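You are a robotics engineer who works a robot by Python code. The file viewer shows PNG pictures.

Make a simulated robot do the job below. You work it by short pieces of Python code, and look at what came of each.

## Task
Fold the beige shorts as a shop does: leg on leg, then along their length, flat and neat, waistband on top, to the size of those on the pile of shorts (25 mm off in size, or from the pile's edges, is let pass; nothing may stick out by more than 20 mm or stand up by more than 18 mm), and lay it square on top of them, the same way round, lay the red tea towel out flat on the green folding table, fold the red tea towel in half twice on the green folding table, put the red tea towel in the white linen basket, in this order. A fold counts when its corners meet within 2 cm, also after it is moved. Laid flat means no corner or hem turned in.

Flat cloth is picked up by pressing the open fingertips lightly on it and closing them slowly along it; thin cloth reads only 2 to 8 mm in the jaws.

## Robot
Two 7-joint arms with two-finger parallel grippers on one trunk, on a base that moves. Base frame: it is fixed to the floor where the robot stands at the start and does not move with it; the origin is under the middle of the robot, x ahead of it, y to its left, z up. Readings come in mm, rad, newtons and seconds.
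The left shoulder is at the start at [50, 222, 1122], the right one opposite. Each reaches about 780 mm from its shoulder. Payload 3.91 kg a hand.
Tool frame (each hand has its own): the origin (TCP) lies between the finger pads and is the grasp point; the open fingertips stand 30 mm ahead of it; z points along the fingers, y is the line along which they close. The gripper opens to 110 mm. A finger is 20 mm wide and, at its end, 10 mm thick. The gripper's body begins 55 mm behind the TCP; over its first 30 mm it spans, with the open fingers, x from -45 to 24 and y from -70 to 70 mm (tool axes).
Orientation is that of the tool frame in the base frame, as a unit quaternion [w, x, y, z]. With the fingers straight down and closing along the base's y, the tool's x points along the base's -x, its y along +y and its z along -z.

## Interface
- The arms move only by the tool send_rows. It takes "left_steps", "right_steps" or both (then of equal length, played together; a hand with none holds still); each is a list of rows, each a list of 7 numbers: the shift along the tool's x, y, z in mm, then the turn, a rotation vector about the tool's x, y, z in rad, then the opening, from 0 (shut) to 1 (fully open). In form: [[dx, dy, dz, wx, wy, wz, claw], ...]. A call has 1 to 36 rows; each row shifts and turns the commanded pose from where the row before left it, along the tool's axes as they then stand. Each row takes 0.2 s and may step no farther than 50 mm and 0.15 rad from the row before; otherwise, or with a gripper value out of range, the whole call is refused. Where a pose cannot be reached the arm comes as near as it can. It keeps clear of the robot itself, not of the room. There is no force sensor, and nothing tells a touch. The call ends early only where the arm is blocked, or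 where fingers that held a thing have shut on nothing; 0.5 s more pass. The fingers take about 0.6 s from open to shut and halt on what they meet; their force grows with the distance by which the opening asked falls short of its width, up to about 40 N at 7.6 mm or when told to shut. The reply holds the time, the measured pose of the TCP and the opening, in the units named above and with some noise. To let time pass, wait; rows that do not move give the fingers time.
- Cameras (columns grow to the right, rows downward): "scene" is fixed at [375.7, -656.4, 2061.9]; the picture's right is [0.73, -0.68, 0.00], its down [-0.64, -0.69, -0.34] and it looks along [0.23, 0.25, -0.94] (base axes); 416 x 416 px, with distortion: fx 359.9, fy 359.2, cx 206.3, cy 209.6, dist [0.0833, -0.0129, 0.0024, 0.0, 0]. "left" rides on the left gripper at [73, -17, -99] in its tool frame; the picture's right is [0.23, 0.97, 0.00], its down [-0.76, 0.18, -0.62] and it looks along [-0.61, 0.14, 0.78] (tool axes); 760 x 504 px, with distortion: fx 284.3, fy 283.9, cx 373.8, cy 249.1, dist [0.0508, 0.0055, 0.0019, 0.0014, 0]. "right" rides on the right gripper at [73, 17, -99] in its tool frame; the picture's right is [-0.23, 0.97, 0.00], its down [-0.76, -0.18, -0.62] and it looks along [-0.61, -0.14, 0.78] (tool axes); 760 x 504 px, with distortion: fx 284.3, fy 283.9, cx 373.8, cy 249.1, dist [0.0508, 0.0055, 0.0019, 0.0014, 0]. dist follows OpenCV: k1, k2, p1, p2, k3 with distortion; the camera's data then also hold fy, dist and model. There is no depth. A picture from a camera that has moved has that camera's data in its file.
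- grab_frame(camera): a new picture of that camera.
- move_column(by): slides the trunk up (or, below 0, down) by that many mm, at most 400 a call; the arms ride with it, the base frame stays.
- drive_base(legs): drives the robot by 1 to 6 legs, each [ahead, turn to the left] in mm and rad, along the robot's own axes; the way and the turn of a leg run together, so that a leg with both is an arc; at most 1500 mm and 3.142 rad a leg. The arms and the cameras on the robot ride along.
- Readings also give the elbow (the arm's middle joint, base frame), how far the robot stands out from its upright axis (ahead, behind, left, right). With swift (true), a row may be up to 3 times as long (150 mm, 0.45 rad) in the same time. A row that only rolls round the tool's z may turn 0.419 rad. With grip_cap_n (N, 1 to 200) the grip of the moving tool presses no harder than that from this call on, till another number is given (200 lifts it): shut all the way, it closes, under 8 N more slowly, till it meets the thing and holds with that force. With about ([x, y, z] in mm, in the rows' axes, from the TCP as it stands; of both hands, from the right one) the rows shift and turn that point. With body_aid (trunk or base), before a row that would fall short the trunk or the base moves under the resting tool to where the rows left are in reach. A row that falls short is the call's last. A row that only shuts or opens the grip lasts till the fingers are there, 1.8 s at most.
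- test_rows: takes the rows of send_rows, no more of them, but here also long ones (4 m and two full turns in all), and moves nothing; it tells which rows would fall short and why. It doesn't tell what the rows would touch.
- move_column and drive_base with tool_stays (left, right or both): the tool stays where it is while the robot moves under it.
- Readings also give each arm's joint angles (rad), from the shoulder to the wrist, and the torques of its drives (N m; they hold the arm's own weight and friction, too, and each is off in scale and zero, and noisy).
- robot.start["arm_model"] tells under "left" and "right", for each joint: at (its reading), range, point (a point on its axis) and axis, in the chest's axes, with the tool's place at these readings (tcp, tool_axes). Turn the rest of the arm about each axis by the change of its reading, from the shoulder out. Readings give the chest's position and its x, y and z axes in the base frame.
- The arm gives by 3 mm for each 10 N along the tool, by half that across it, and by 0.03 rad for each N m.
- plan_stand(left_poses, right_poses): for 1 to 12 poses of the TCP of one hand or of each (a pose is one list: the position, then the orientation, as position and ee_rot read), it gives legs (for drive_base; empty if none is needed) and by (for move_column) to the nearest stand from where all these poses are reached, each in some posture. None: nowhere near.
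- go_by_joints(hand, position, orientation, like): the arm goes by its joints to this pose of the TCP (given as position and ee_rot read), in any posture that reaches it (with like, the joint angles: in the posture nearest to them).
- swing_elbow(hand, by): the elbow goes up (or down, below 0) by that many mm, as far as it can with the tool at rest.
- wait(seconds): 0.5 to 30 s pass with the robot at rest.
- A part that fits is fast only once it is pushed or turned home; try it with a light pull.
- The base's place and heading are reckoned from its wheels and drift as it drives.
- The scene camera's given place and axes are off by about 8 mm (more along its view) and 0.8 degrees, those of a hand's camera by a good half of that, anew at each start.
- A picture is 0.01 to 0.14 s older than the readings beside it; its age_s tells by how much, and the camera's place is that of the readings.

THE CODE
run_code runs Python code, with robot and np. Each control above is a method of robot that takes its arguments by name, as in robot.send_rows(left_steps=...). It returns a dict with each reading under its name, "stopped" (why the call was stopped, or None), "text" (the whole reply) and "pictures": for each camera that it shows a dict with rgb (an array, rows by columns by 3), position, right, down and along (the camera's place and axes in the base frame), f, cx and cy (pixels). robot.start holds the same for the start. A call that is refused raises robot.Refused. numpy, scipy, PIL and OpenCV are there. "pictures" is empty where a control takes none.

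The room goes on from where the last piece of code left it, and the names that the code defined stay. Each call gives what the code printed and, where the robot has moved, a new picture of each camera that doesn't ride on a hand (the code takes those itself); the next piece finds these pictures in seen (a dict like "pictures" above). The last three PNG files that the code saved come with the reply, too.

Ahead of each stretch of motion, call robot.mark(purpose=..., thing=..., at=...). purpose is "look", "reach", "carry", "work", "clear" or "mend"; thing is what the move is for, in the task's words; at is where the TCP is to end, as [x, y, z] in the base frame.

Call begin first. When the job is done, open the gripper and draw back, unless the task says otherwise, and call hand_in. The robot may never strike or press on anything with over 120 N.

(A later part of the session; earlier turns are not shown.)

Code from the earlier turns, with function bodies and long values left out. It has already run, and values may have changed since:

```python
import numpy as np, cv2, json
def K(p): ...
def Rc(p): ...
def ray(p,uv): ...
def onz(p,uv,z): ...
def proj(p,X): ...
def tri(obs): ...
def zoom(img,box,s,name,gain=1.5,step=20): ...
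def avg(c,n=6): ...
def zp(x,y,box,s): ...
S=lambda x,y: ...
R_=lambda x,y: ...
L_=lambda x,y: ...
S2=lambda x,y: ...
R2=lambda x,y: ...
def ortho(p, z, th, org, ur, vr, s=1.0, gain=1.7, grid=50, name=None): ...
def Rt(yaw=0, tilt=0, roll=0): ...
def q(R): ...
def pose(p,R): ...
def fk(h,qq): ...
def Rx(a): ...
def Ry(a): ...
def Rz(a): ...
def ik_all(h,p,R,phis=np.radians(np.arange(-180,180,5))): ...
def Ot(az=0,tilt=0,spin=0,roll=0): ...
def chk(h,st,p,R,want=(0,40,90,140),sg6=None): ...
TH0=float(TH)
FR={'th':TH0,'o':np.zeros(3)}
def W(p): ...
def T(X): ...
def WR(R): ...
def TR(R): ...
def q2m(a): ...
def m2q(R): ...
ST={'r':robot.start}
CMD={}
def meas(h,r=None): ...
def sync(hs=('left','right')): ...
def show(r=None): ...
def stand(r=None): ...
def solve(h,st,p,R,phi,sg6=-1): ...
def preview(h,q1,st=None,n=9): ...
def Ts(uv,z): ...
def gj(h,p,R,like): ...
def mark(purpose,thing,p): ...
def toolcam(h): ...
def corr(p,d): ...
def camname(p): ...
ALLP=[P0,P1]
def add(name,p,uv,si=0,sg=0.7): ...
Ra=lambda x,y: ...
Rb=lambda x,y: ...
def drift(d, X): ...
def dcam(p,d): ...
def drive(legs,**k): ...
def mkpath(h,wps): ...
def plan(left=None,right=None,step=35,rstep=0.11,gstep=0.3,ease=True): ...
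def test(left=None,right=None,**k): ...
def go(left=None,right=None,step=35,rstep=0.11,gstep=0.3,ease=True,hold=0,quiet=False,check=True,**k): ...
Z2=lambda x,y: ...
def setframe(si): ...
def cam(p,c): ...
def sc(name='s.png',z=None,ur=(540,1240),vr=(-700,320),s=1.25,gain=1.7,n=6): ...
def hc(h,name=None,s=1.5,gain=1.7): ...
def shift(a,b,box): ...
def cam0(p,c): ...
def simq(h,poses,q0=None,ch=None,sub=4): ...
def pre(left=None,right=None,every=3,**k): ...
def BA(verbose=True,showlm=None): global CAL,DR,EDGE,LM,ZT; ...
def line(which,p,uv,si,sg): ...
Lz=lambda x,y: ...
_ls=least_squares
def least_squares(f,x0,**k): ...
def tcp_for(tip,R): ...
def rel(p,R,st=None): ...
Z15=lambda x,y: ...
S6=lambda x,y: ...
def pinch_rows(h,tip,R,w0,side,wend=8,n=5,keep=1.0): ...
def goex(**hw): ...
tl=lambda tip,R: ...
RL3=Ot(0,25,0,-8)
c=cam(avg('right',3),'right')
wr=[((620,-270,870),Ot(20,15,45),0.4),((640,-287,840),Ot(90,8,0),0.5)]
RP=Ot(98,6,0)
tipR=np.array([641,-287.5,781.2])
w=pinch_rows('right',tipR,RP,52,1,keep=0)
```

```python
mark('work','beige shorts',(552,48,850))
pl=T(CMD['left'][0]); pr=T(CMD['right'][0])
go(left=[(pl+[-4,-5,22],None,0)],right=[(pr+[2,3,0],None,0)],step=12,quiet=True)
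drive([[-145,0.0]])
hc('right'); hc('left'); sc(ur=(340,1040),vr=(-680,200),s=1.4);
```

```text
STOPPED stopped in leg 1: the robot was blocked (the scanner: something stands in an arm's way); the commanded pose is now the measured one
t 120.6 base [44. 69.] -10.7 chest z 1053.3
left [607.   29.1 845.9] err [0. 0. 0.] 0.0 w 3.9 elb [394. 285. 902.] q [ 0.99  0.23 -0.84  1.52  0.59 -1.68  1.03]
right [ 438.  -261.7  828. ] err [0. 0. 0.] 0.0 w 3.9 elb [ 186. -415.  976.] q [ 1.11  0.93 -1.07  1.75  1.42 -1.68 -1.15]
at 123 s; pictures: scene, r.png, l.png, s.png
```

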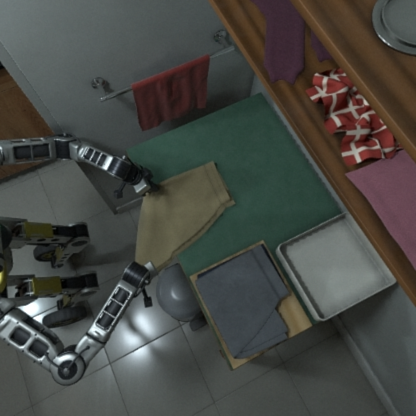

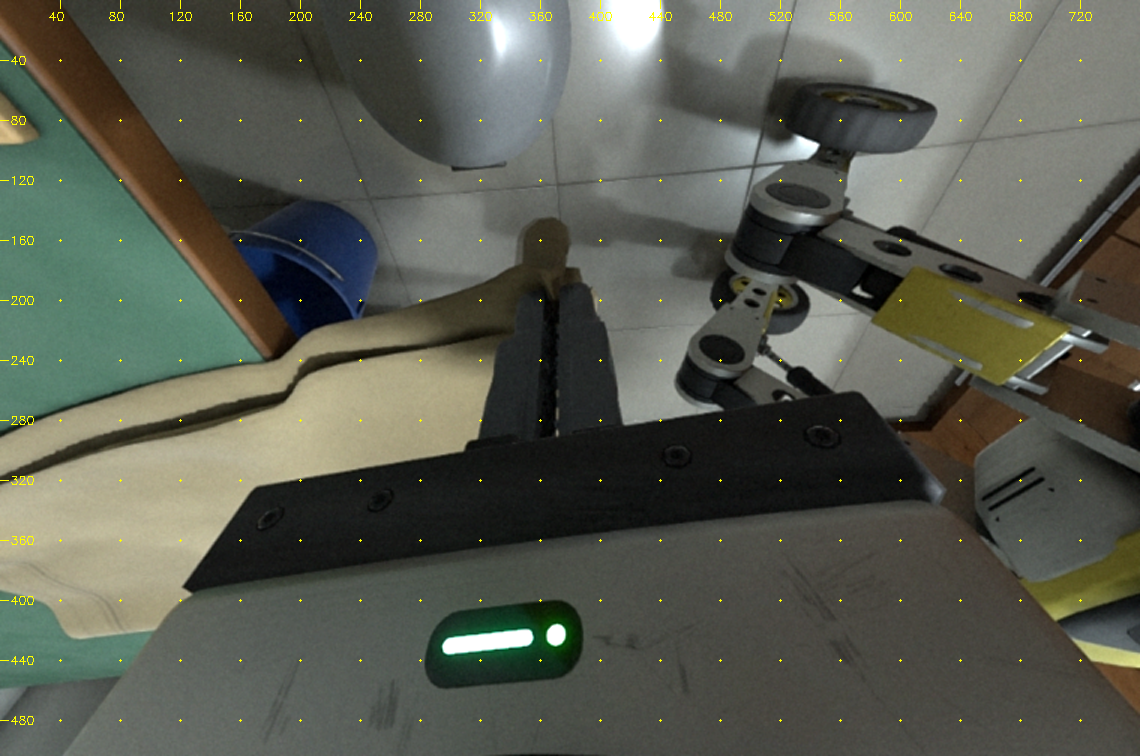

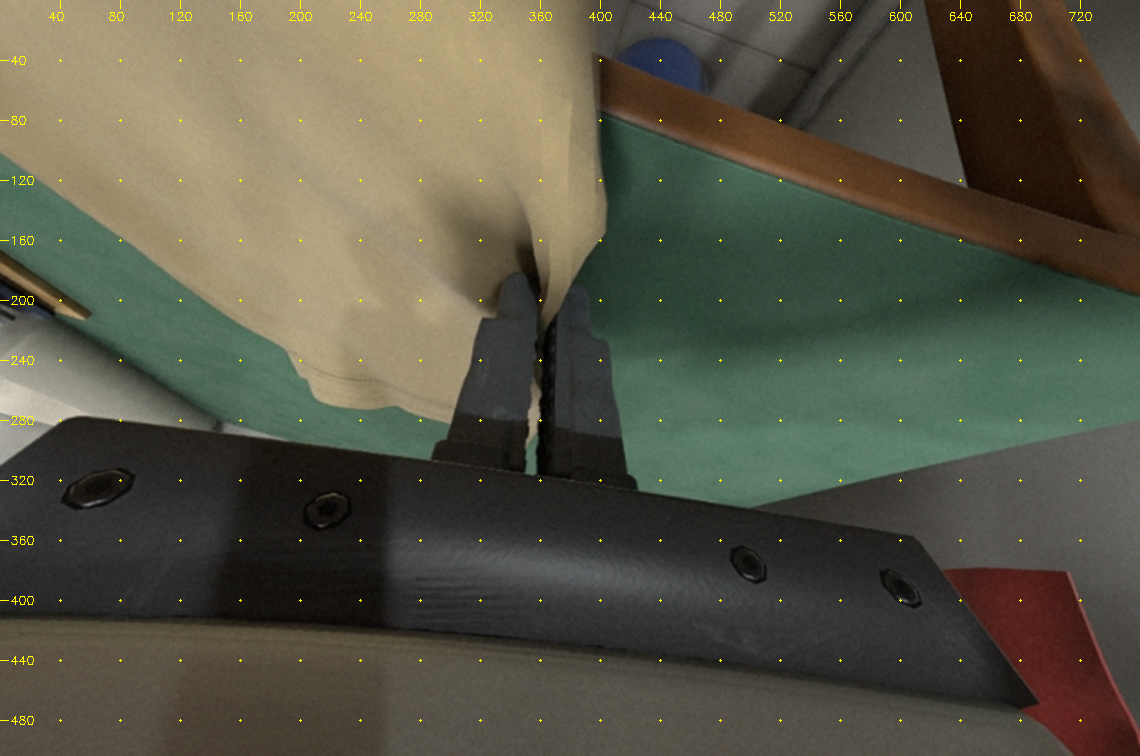

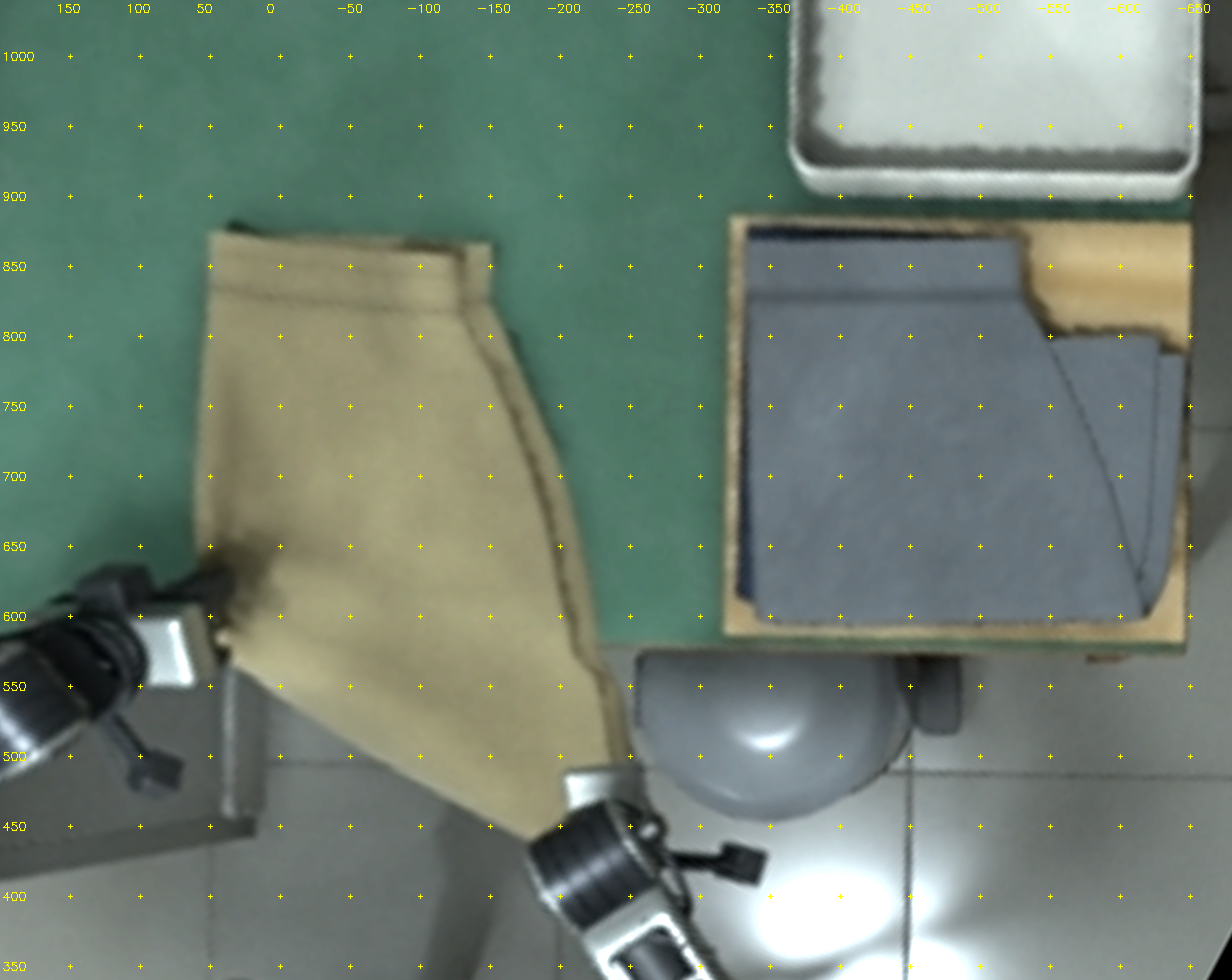

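```python
mark('work','beige shorts',(535,5,800))
ST['r']=robot.swing_elbow(hand='left',by=-55); show()
pl=T(CMD['left'][0]); pr=T(CMD['right'][0])
wl=[(pl+[-40,-18,-8],None,0),(pl+[-72,-32,-35],Ot(0,32,0,-8),0)]
wr=[(pr+[-38,-16,-12],None,0),(pr+[-55,-26,-80],None,0)]
pre(left=wl,right=wr,step=16)
```

```text
t 123.9 base [44. 69.] -10.7 chest z 1053.2
left [607.1  29.2 846.2] err [0.1 0.1 0.3] 0.2 w 3.9 elb [342. 202. 851.] q [ 0.76 -0.1  -0.37  1.52  0.09 -1.82  0.63]
right [ 437.9 -261.8  827.9] err [-0.1 -0.1 -0.1] 0.2 w 3.9 elb [ 186. -415.  976.] q [ 1.11  0.93 -1.07  1.75  1.42 -1.68 -1.15]
l 0 tcp [599.  25. 845.] wr [ 521.   52. 1016.] elb [339. 200. 848.] [ 0.74 -0.11 -0.39  1.55  0.07 -1.83  0.65] 0
l 3 tcp [563.   9. 836.] wr [ 483.   36. 1006.] elb [318. 195. 831.] [ 0.65 -0.13 -0.46  1.66  0.02 -1.87  0.71] 0
l 6 tcp [541.  -0. 821.] wr [447.  23. 984.] elb [296. 200. 813.] [ 0.56 -0.13 -0.55  1.74 -0.07 -1.81  0.77] 0
l 8 tcp [535.  -3. 811.] wr [434.  19. 970.] elb [286. 205. 806.] [ 0.52 -0.11 -0.59  1.77 -0.11 -1.77  0.8 ] 0
r 0 tcp [ 429. -265.  827.] wr [ 430. -286. 1016.] elb [ 177. -419.  977.] [ 1.1   0.96 -1.07  1.78  1.42 -1.67 -1.15] 0
r 3 tcp [ 397. -279.  813.] wr [ 398. -299. 1002.] elb [ 143. -433.  980.] [ 1.02  1.08 -1.06  1.89  1.43 -1.61 -1.16] 0
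r 6 tcp [ 385. -286.  775.] wr [ 386. -306.  964.] elb [ 128. -436.  974.] [ 0.94  1.11 -1.1   1.9   1.38 -1.51 -1.18] 0
r 8 tcp [ 383. -288.  748.] wr [ 384. -308.  937.] elb [ 126. -434.  966.] [ 0.89  1.11 -1.12  1.87  1.34 -1.44 -1.2 ] 0
9 rows: every row is in reach
at 124 s; pictures: scene
```

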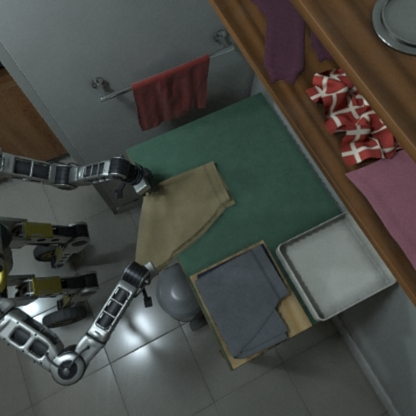

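```python
RL4=Ot(0,45,0,-8)
wl=[(tl((570,8,803),RL3),RL3,0),(tl((530,-4,785),Ot(0,35,0,-8)),Ot(0,35,0,-8),0),(tl((545,-6,745),RL4),RL4,0)]
wr=[(pr+[-40,-17,-5],None,0),(pr+[-76,-27,-15],None,0),(pr+[-25,-25,-135],None,0)]
pre(left=wl,right=wr,step=20)
go(left=wl,right=wr,step=20)
mark('clear','beige shorts',(420,-340,720))
go(right=[(None,None,0.3)],hold=1,quiet=True)
RG=Ot(50,90,-90)
print(RG)
hc('right'); hc('left'); sc(ur=(340,1040),vr=(-680,200),s=1.4);
```

```text
l 0 tcp [598.  25. 844.] wr [ 519.   51. 1015.] elb [338. 200. 847.] [ 0.74 -0.11 -0.39  1.55  0.07 -1.83  0.65] 0
l 3 tcp [542.   6. 826.] wr [450.  29. 990.] elb [299. 201. 815.] [ 0.57 -0.12 -0.54  1.76 -0.06 -1.84  0.76] 0
l 6 tcp [521.   0. 805.] wr [406.  21. 955.] elb [271. 218. 793.] [ 0.45 -0.08 -0.66  1.85 -0.19 -1.72  0.84] 0
l 9 tcp [523.  -1. 787.] wr [398.  19. 928.] elb [260. 229. 786.] [ 0.4  -0.04 -0.71  1.83 -0.26 -1.61  0.89] 0
l 12 tcp [531.  -2. 773.] wr [396.  17. 906.] elb [255. 237. 783.] [ 0.38 -0.02 -0.73  1.79 -0.31 -1.52  0.94] 0
r 0 tcp [ 428. -266.  827.] wr [ 429. -287. 1016.] elb [ 176. -419.  977.] [ 1.09  0.96 -1.07  1.79  1.42 -1.67 -1.15] 0
r 3 tcp [ 379. -284.  820.] wr [ 380. -305. 1009.] elb [ 125. -440.  988.] [ 1.01  1.15 -1.05  1.96  1.46 -1.6  -1.15] 0
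r 6 tcp [ 363. -289.  801.] wr [ 364. -310.  990.] elb [ 108. -444.  990.] [ 0.95  1.2  -1.07  2.    1.44 -1.53 -1.16] 0
r 9 tcp [ 376. -290.  752.] wr [ 377. -311.  941.] elb [ 119. -437.  971.] [ 0.89  1.13 -1.12  1.9   1.35 -1.44 -1.2 ] 0
r 12 tcp [ 413. -287.  693.] wr [ 414. -307.  882.] elb [ 152. -415.  939.] [ 0.86  0.97 -1.17  1.66  1.27 -1.36 -1.27] 0
13 rows: every row is in reach
13 rows
t 127.9 base [44. 69.] -10.7 chest z 1053.2
left [529.8  -1.8 774. ] err [-0.7  0.4  1.3] 0.3 w 3.9 elb [255. 235. 782.] q [ 0.38 -0.02 -0.73  1.8  -0.32 -1.52  0.93]
right [ 412.4 -288.6  693.8] err [-0.5 -1.9  0.8] 0.2 w 3.9 elb [ 150. -415.  936.] q [ 0.84  0.96 -1.14  1.66  1.26 -1.37 -1.28]
[[-0.766 -0.     0.643]
 [ 0.643  0.     0.766]
 [-0.     1.    -0.   ]]
at 134 s; pictures: scene, r.png, l.png, s.png
```

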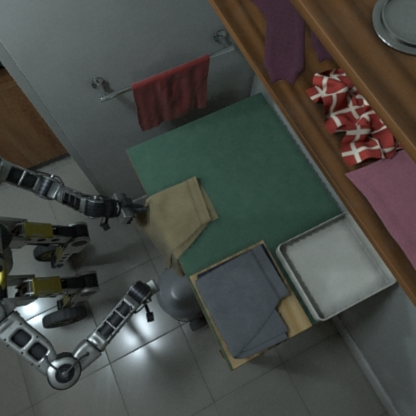

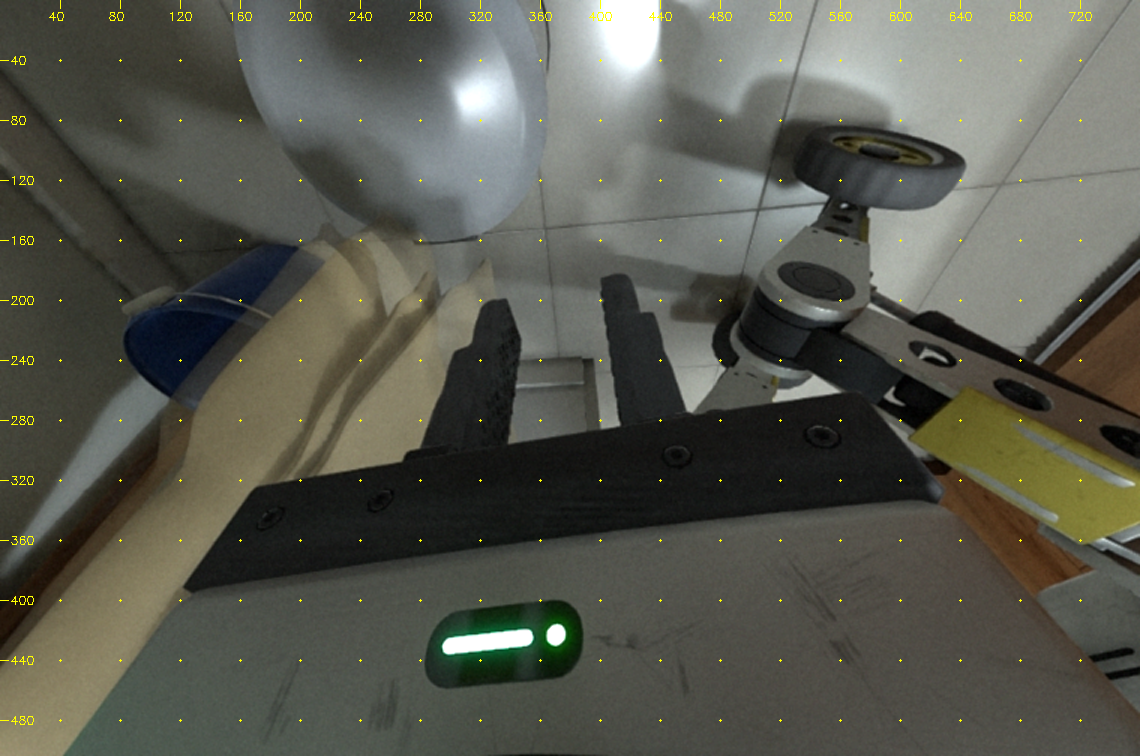

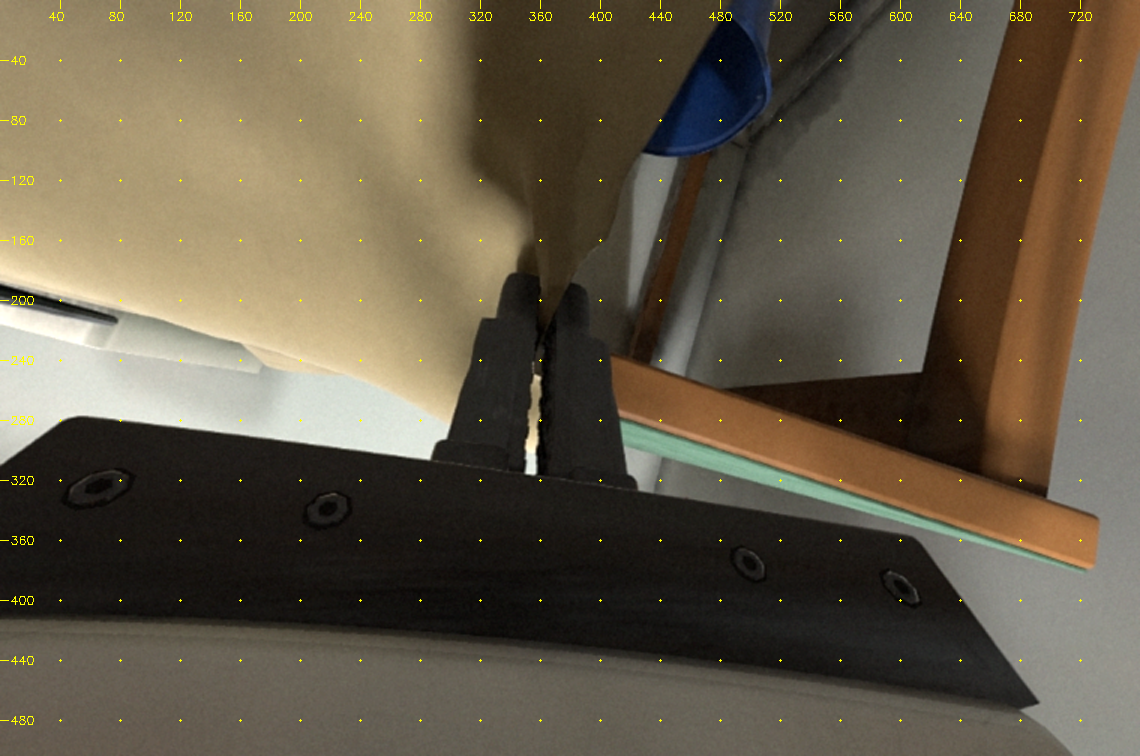

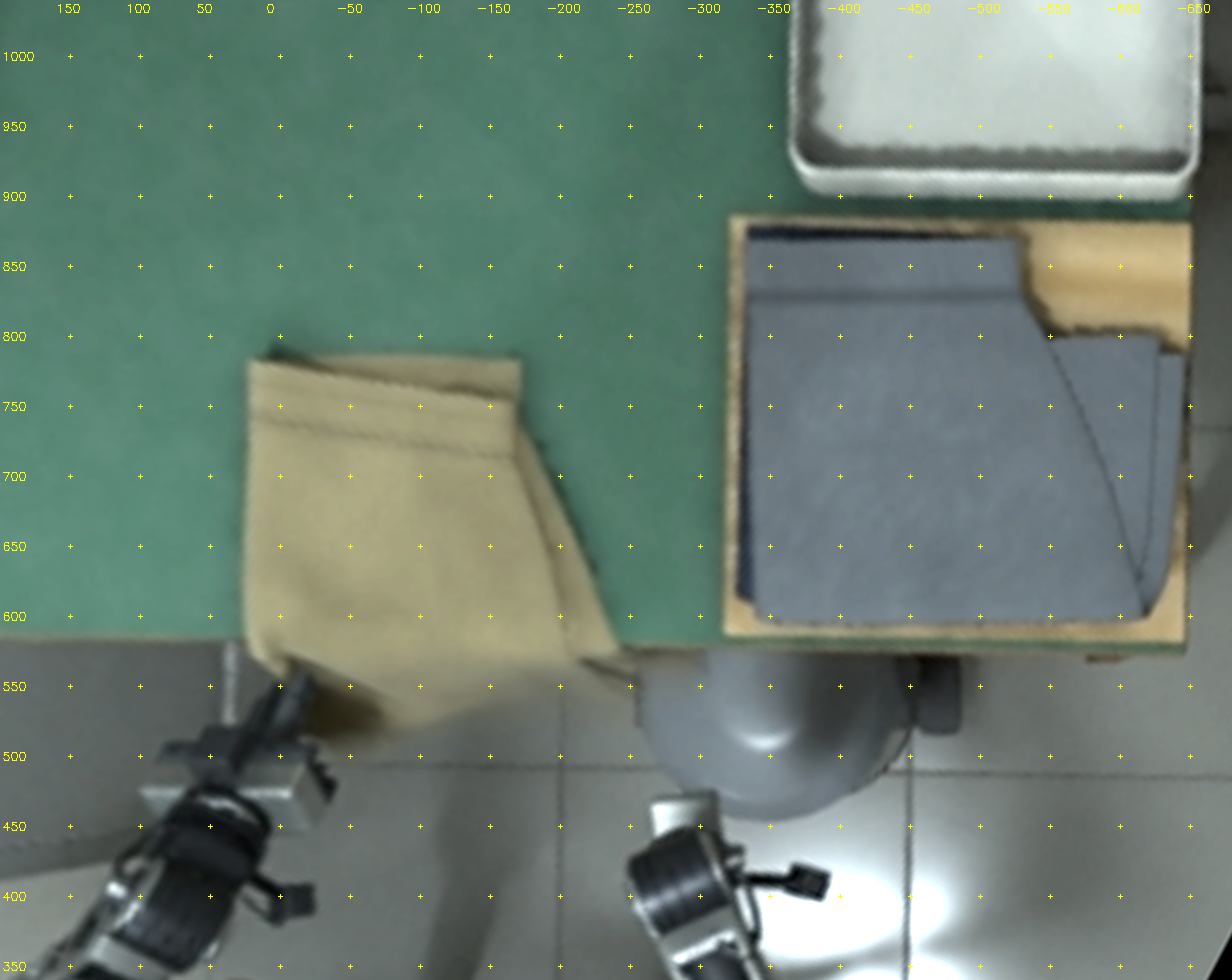

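```python
mark('mend','beige shorts',(665,-190,880))
wr=[((425,-320,800),Ot(70,12,0),0.15),((520,-270,890),Ot(30,28,0),0.0)]
pre(right=wr,step=40,rstep=0.14)
go(right=wr,step=40,rstep=0.14,quiet=True)
drive([[70,0.0]],tool_stays='left')
P7={c:avg(c,4) for c in ['scene','left','right']}; ALLP.append(P7)
zoom(P7['right'],(0,0,760,504),2,'r.png',1.6,40); ortho(cam(P7['scene'],'scene'),785,0,(0,0),(440,900),(-400,150),2,1.7,50,'s.png');
```

```text
r 0 tcp [ 415. -295.  712.] wr [ 415. -318.  901.] elb [ 148. -419.  943.] [ 0.86  0.99 -1.11  1.67  1.3  -1.39 -1.23] 0
r 3 tcp [ 425. -320.  799.] wr [ 412. -357.  985.] elb [ 134. -434.  974.] [ 0.95  1.09 -0.98  1.71  1.47 -1.5  -0.89] 0
r 6 tcp [ 461. -306.  858.] wr [ 412. -353. 1036.] elb [ 140. -434.  983.] [ 1.01  1.08 -0.9   1.74  1.49 -1.44 -0.48] 0
r 9 tcp [ 520. -270.  890.] wr [ 443. -315. 1058.] elb [ 185. -415.  976.] [ 1.09  0.92 -0.89  1.69  1.35 -1.39 -0.08] 0
10 rows: every row is in reach
t 139.3 base [115.  56.] -10.3 chest z 1053.4
left [532.2  -1.3 773.2] err [0. 0. 0.] 0.0 w 3.9 elb [286. 242. 767.] q [ 0.23  0.02 -0.84  2.01 -0.42 -1.62  0.98]
right [ 590.7 -283.8  890.9] err [0. 0. 0.] 0.0 w 0.0 elb [ 255. -428.  977.] q [ 1.1   0.93 -0.9   1.69  1.36 -1.39 -0.08]
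at 140 s; pictures: scene, r.png, s.png
```

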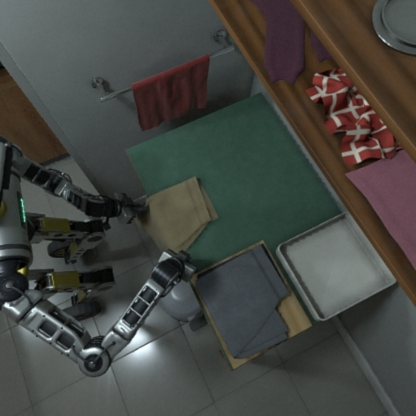

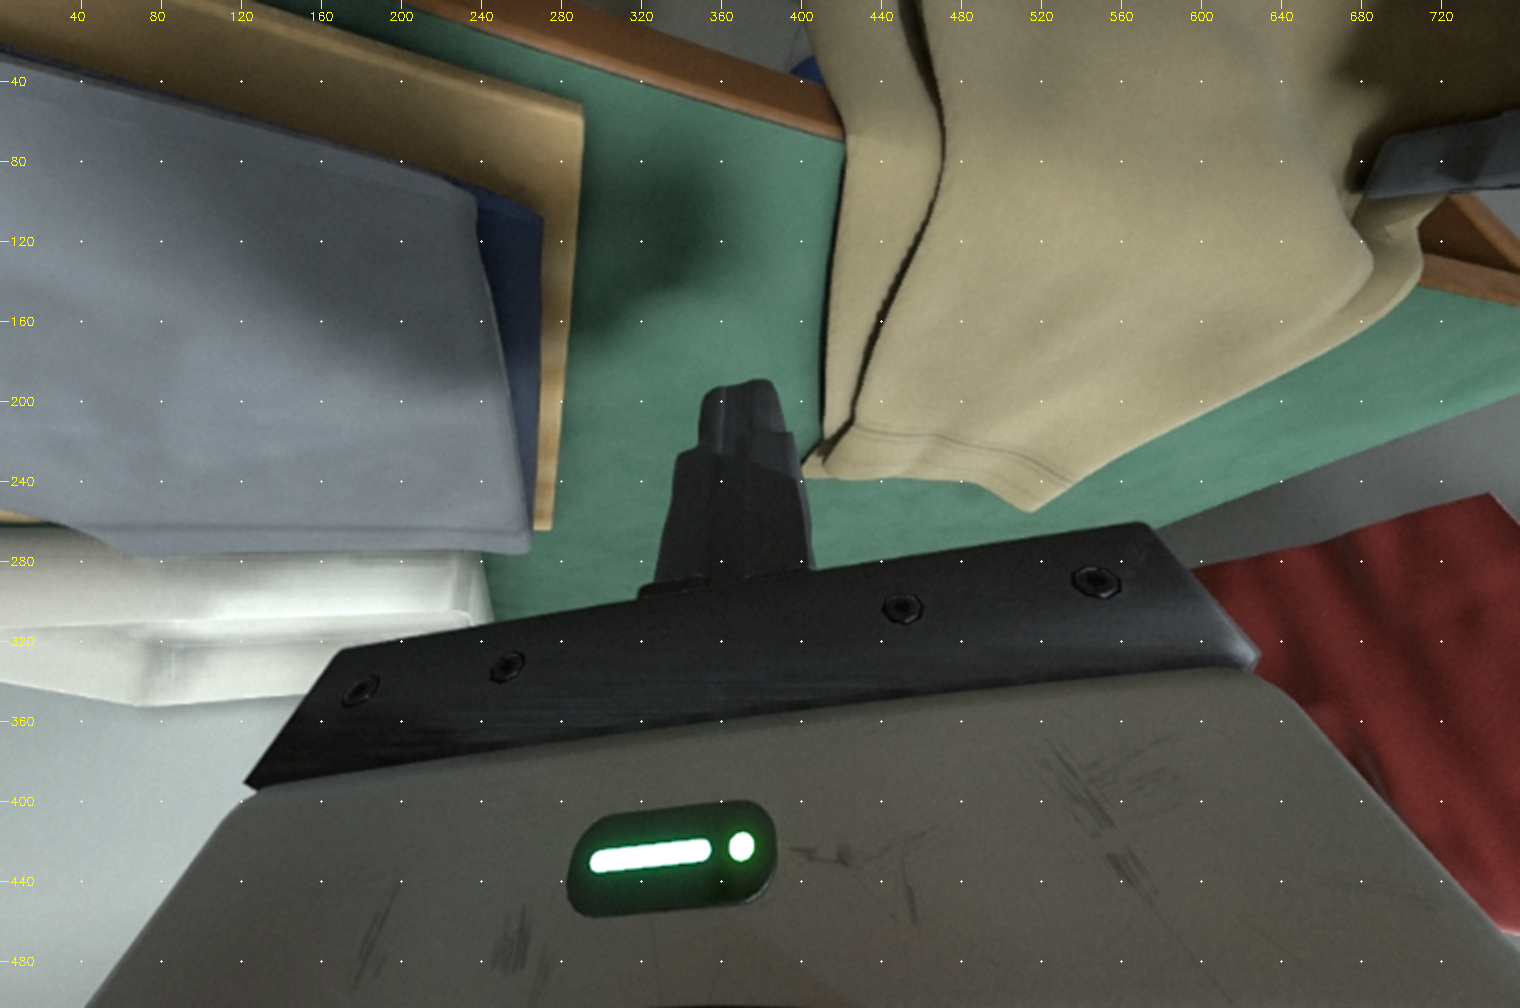

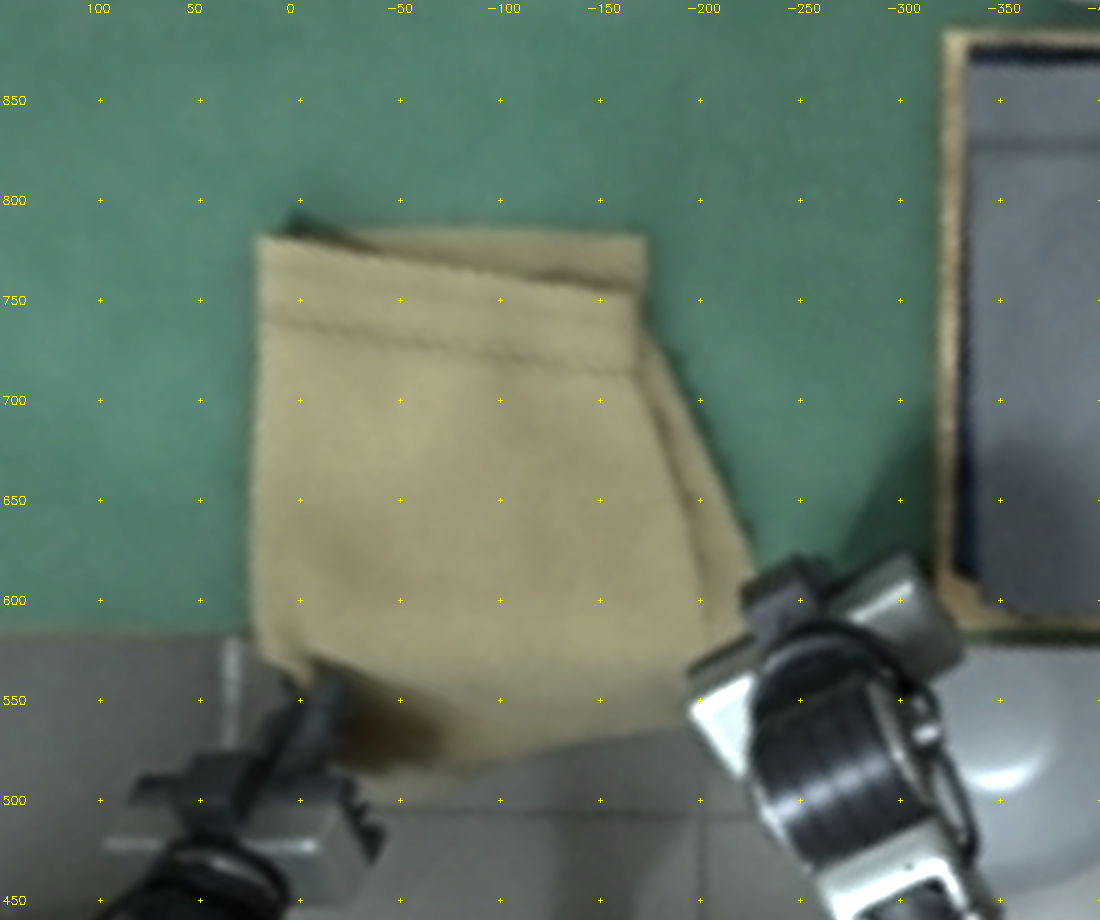

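```python
def LMt(n): return Rz(-TH0)@LM[n]
def reg(items,edges=(),prior=(8,8,0.015)):
    """items: (cam name, picture, uv, table point); edges: (cam name, picture, uv, 'near'/'far'). Updates FR."""
    base=[(cam(p,c),np.array(uv,float),np.array(X,float)) for c,p,uv,X in items]; eb=[(cam(p,c),uv,w) for c,p,uv,w in edges]
    o=np.array([*stand()[:2],0])
    def mv(c,d):
        e=dict(c); e['position']=Rz(d[2])@(c['position']-o)+o+[d[0],d[1],0]; e['right'],e['down'],e['along']=Rc(c)@Rz(d[2]).T; return e
    def f(d):
        r=list(np.array(d)/prior)
        for c,uv,X in base:
            e=mv(c,d); r+=list(np.cross(X-e['position'],ray(e,uv))/(1+0.004*np.linalg.norm(X-e['position'])))
        for c,uv,w in eb:
            X=onz(mv(c,d),uv,ZT); r.append((X[0]-(EDGE[0] if w=='near' else EDGE[2])-EDGE[1]*X[1])/2)
        return r
    s=_ls(f,np.zeros(3),x_scale=[1,1,.002]); d=s.x; print('reg',d,'res',np.round(s.fun[3:],1))
    # new table coords = Rz(d2)(old-o)+o+d
    t=o+[d[0],d[1],0]-Rz(d[2])@o; th=FR['th']-d[2]; FR['o']=FR['o']-Rz(th)@t; FR['th']=th
reg([('right',P7['right'],Z2(583,118),LMt('boardNL')+[0,0,3.5]),('right',P7['right'],Z2(551,529),LMt('boardFL')+[0,0,-1.5])],[('right',P7['right'],Z2(840,141),'near'),('right',P7['right'],Z2(1500,302),'near'),('right',P7['right'],Z2(420,12),'near')])
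show()
RS=Ot(10,28,0)
go(right=[(tcp_for((640,-190,815),RS),RS,0),(tcp_for((648,-174,795),RS),RS,0)],step=30,quiet=True)
go(right=[(tcp_for((650,-173,784.6),RS),RS,0)],step=6)
pl=T(CMD['left'][0]); zl=TR(CMD['left'][1])[:,2]
go(left=[(None,None,0.4)],gstep=0.15,quiet=True)
go(left=[(pl+[-45,25,12],None,0.5)],step=20,quiet=True)
hc('left'); sc('s0.png',ur=(440,900),vr=(-400,150),s=2,n=3)
go(right=[(tcp_for((678,-191,784.6),RS),RS,0)],step=6)
sc(ur=(440,900),vr=(-400,150),s=2,n=3);
```

```text
reg [3.839 2.166 0.001] res [-0.2 -0.2 -0.1  0.1  0.   0.2 -0.2 -0.  -0.1]
t 139.3 base [119.  58.] -10.2 chest z 1053.4
left [536.2   1.3 773.2] err [0. 0. 0.] 0.0 w 3.9 elb [289. 245. 767.] q [ 0.23  0.02 -0.84  2.01 -0.42 -1.62  0.98]
right [ 594.9 -281.1  890.9] err [0. 0. 0.] 0.0 w 0.0 elb [ 260. -426.  977.] q [ 1.1   0.93 -0.9   1.69  1.36 -1.39 -0.08]
3 rows
t 143.1 base [119.  58.] -10.2 chest z 1053.4
left [536.    1.2 773.6] err [-0.2 -0.1  0.4] 0.0 w 3.9 elb [289. 245. 767.] q [ 0.23  0.02 -0.84  2.02 -0.42 -1.63  0.97]
right [ 644.1 -174.1  815.6] err [-0.2 -0.1  0.1] 0.1 w 0.0 elb [ 327. -357.  933.] q [ 1.05  0.58 -1.06  1.61  0.9  -1.35  0.52]
7 rows
t 150.3 base [119.  58.] -10.2 chest z 1053.4
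left [491.1  26.5 785.4] err [-0.1  0.2  0.2] 0.2 w 53.8 elb [262. 266. 759.] q [ 0.13  0.08 -0.89  2.21 -0.5  -1.71  0.96]
right [ 672.1 -191.7  814.8] err [-0.3  0.3 -0.7] 0.3 w 0.0 elb [ 337. -349.  938.] q [ 1.08  0.54 -1.05  1.46  0.93 -1.31  0.41]
at 150 s; pictures: scene, l.png, s0.png, s.png
```

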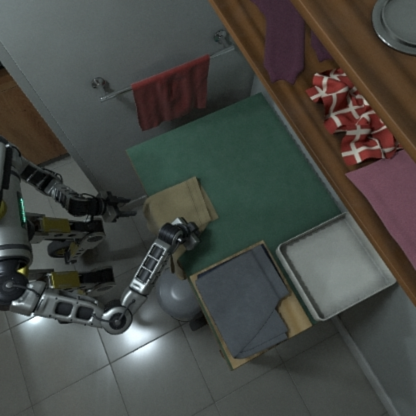

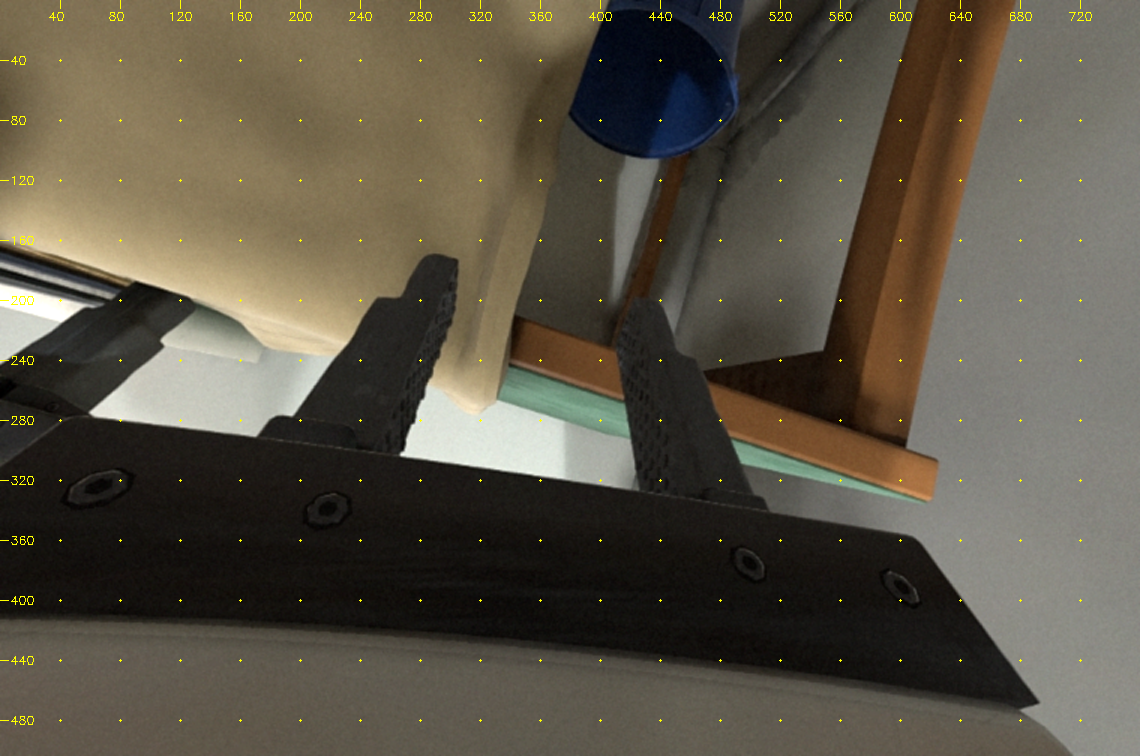

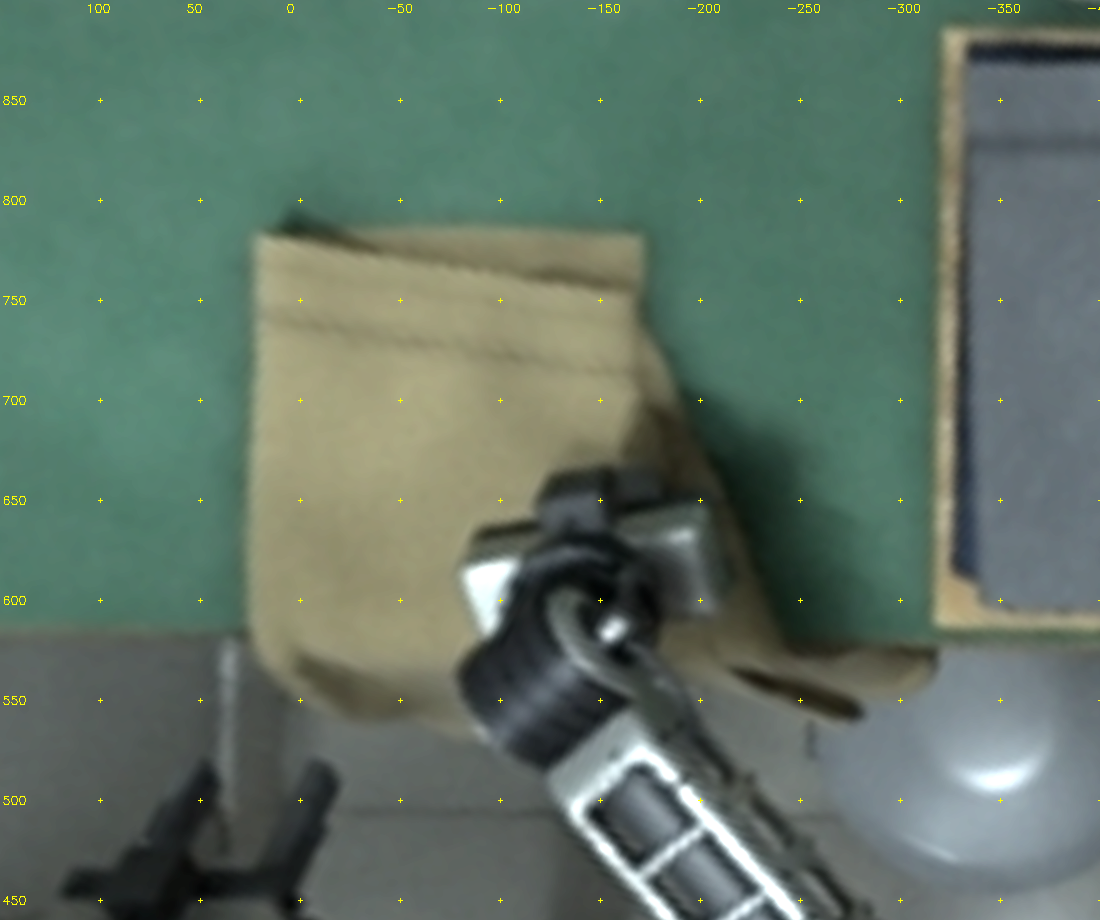

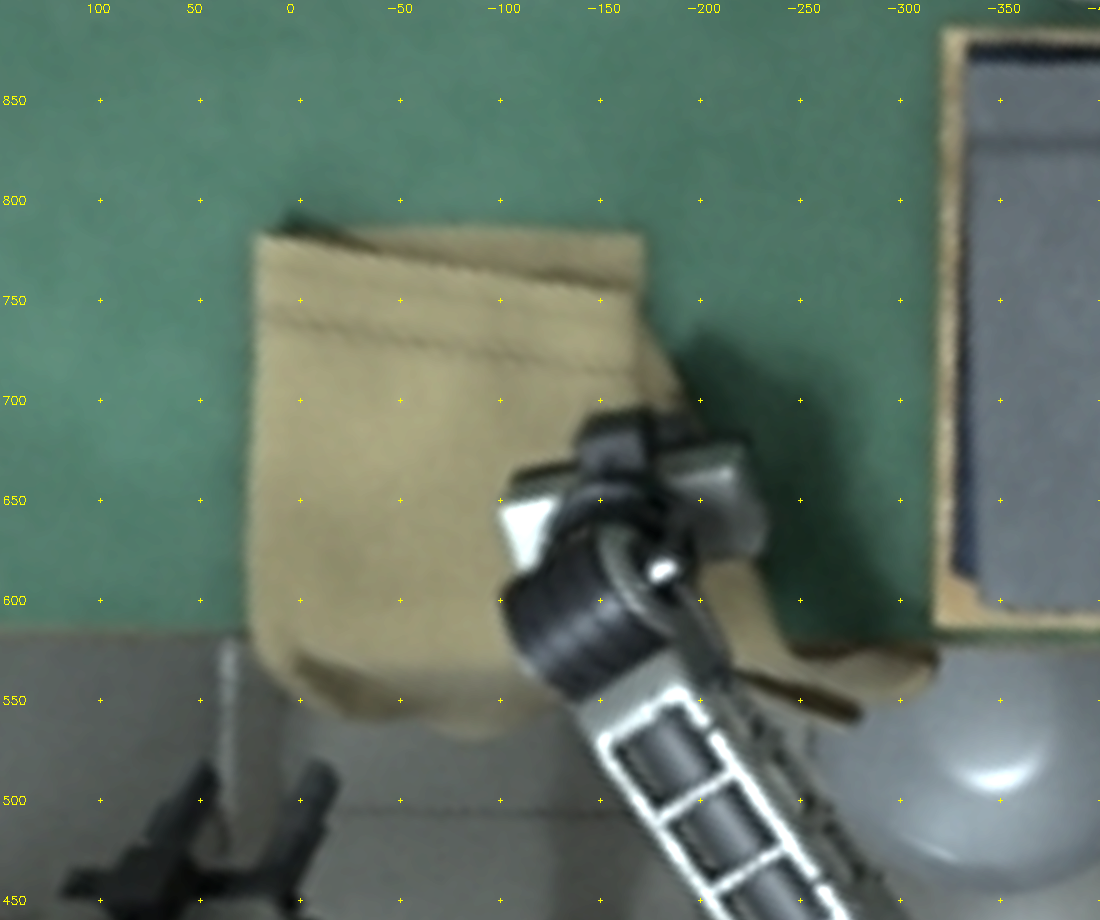

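```python
go(right=[(tcp_for((676,-186,803),RS),RS,0),(tcp_for((668,-163,801),RS),RS,0),(tcp_for((668,-162,782.6),RS),RS,0)],step=12)
go(right=[(tcp_for((697,-176,782.6),RS),RS,0)],step=6)
hc('right'); sc(ur=(440,900),vr=(-400,150),s=2,n=3);
```

```text
7 rows
t 152.0 base [119.  58.] -10.2 chest z 1053.2
left [490.9  26.4 785.6] err [-0.3  0.1  0.4] 0.3 w 53.8 elb [262. 266. 759.] q [ 0.13  0.08 -0.89  2.21 -0.5  -1.71  0.96]
right [ 662.4 -163.2  815.2] err [ 0.  -0.2  1.7] 0.1 w 0.0 elb [ 342. -343.  936.] q [ 1.08  0.52 -1.08  1.52  0.9  -1.33  0.51]
7 rows
t 153.7 base [119.  58.] -10.2 chest z 1053.1
left [490.8  26.7 785.5] err [-0.3  0.4  0.3] 0.3 w 53.8 elb [262. 266. 759.] q [ 0.13  0.08 -0.89  2.21 -0.5  -1.71  0.96]
right [ 689.3 -175.5  815.3] err [-2.1  1.5  1.8] 0.5 w 0.0 elb [ 353. -332.  942.] q [ 1.12  0.47 -1.07  1.37  0.93 -1.3   0.4 ]
at 155 s; pictures: scene, r.png, s.png
```

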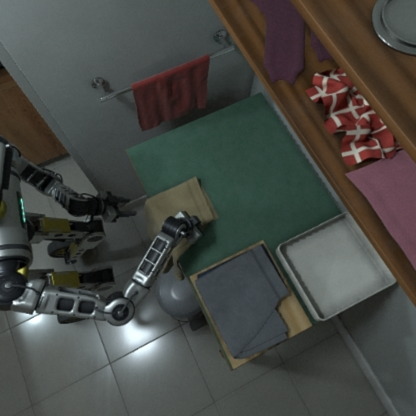

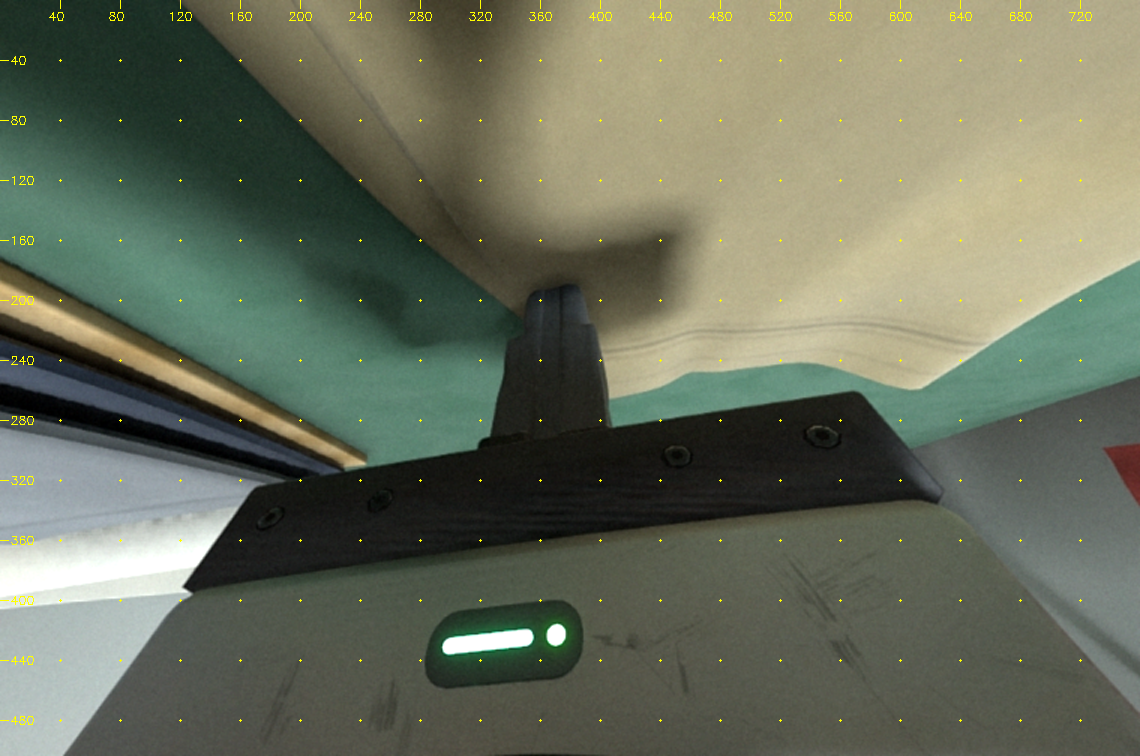

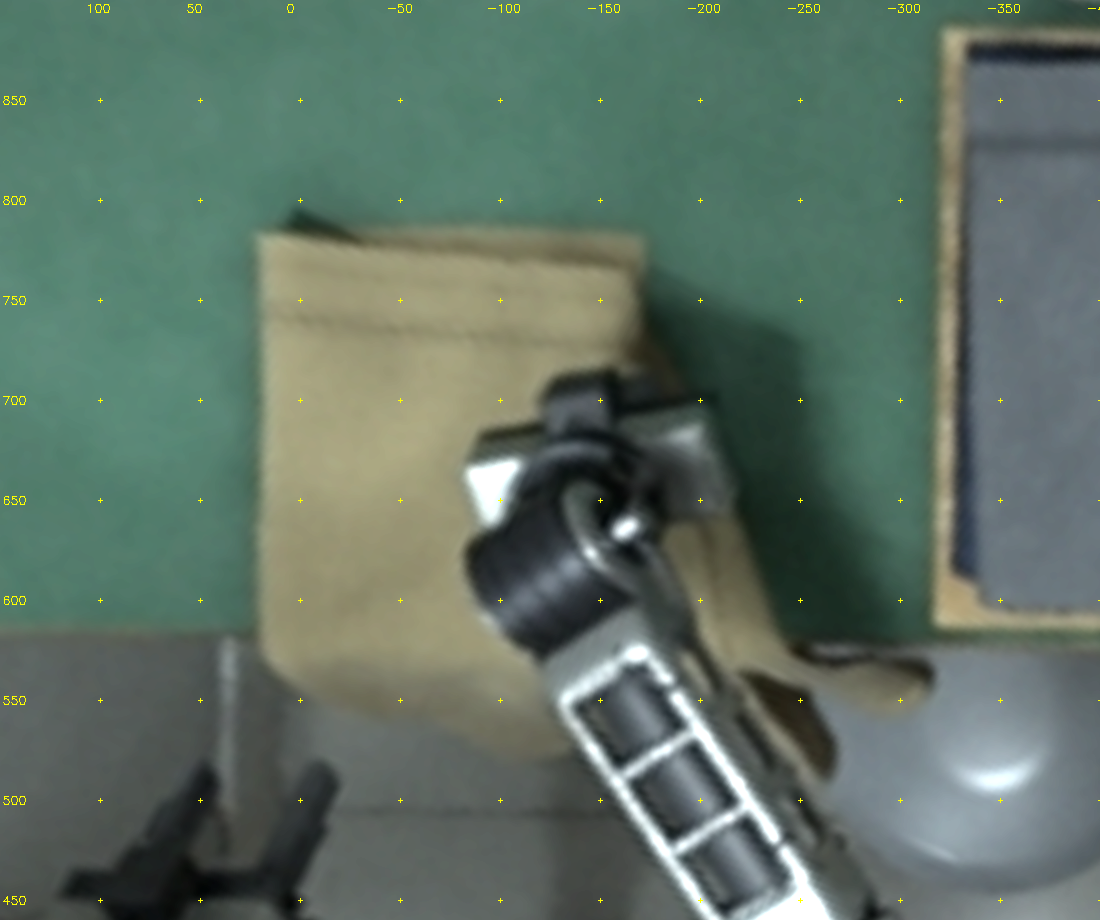

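```python
go(right=[(tcp_for((690,-176,812),RS),RS,0),(tcp_for((615,-186,815),RS),RS,0),(tcp_for((610,-188,797),RS),RS,0)],step=25,quiet=True)
hc('right','r0.png')
go(right=[(tcp_for((610,-188,783),RS),RS,0)],step=8,quiet=True)
go(right=[(tcp_for((620,-213,783),RS),RS,0)],step=6)
hc('right'); sc(ur=(440,900),vr=(-400,150),s=2,n=3);
```

```text
6 rows
t 159.8 base [119.  58.] -10.2 chest z 1052.7
left [490.9  26.6 785.4] err [-0.2  0.3  0.2] 0.2 w 53.8 elb [262. 266. 759.] q [ 0.13  0.08 -0.89  2.21 -0.5  -1.71  0.96]
right [ 613.3 -211.2  815.3] err [-1.1  2.8  1.4] 0.6 w 0.0 elb [ 292. -391.  936.] q [ 1.    0.74 -1.03  1.74  0.96 -1.32  0.5 ]
at 161 s; pictures: scene, r0.png, r.png, s.png
```

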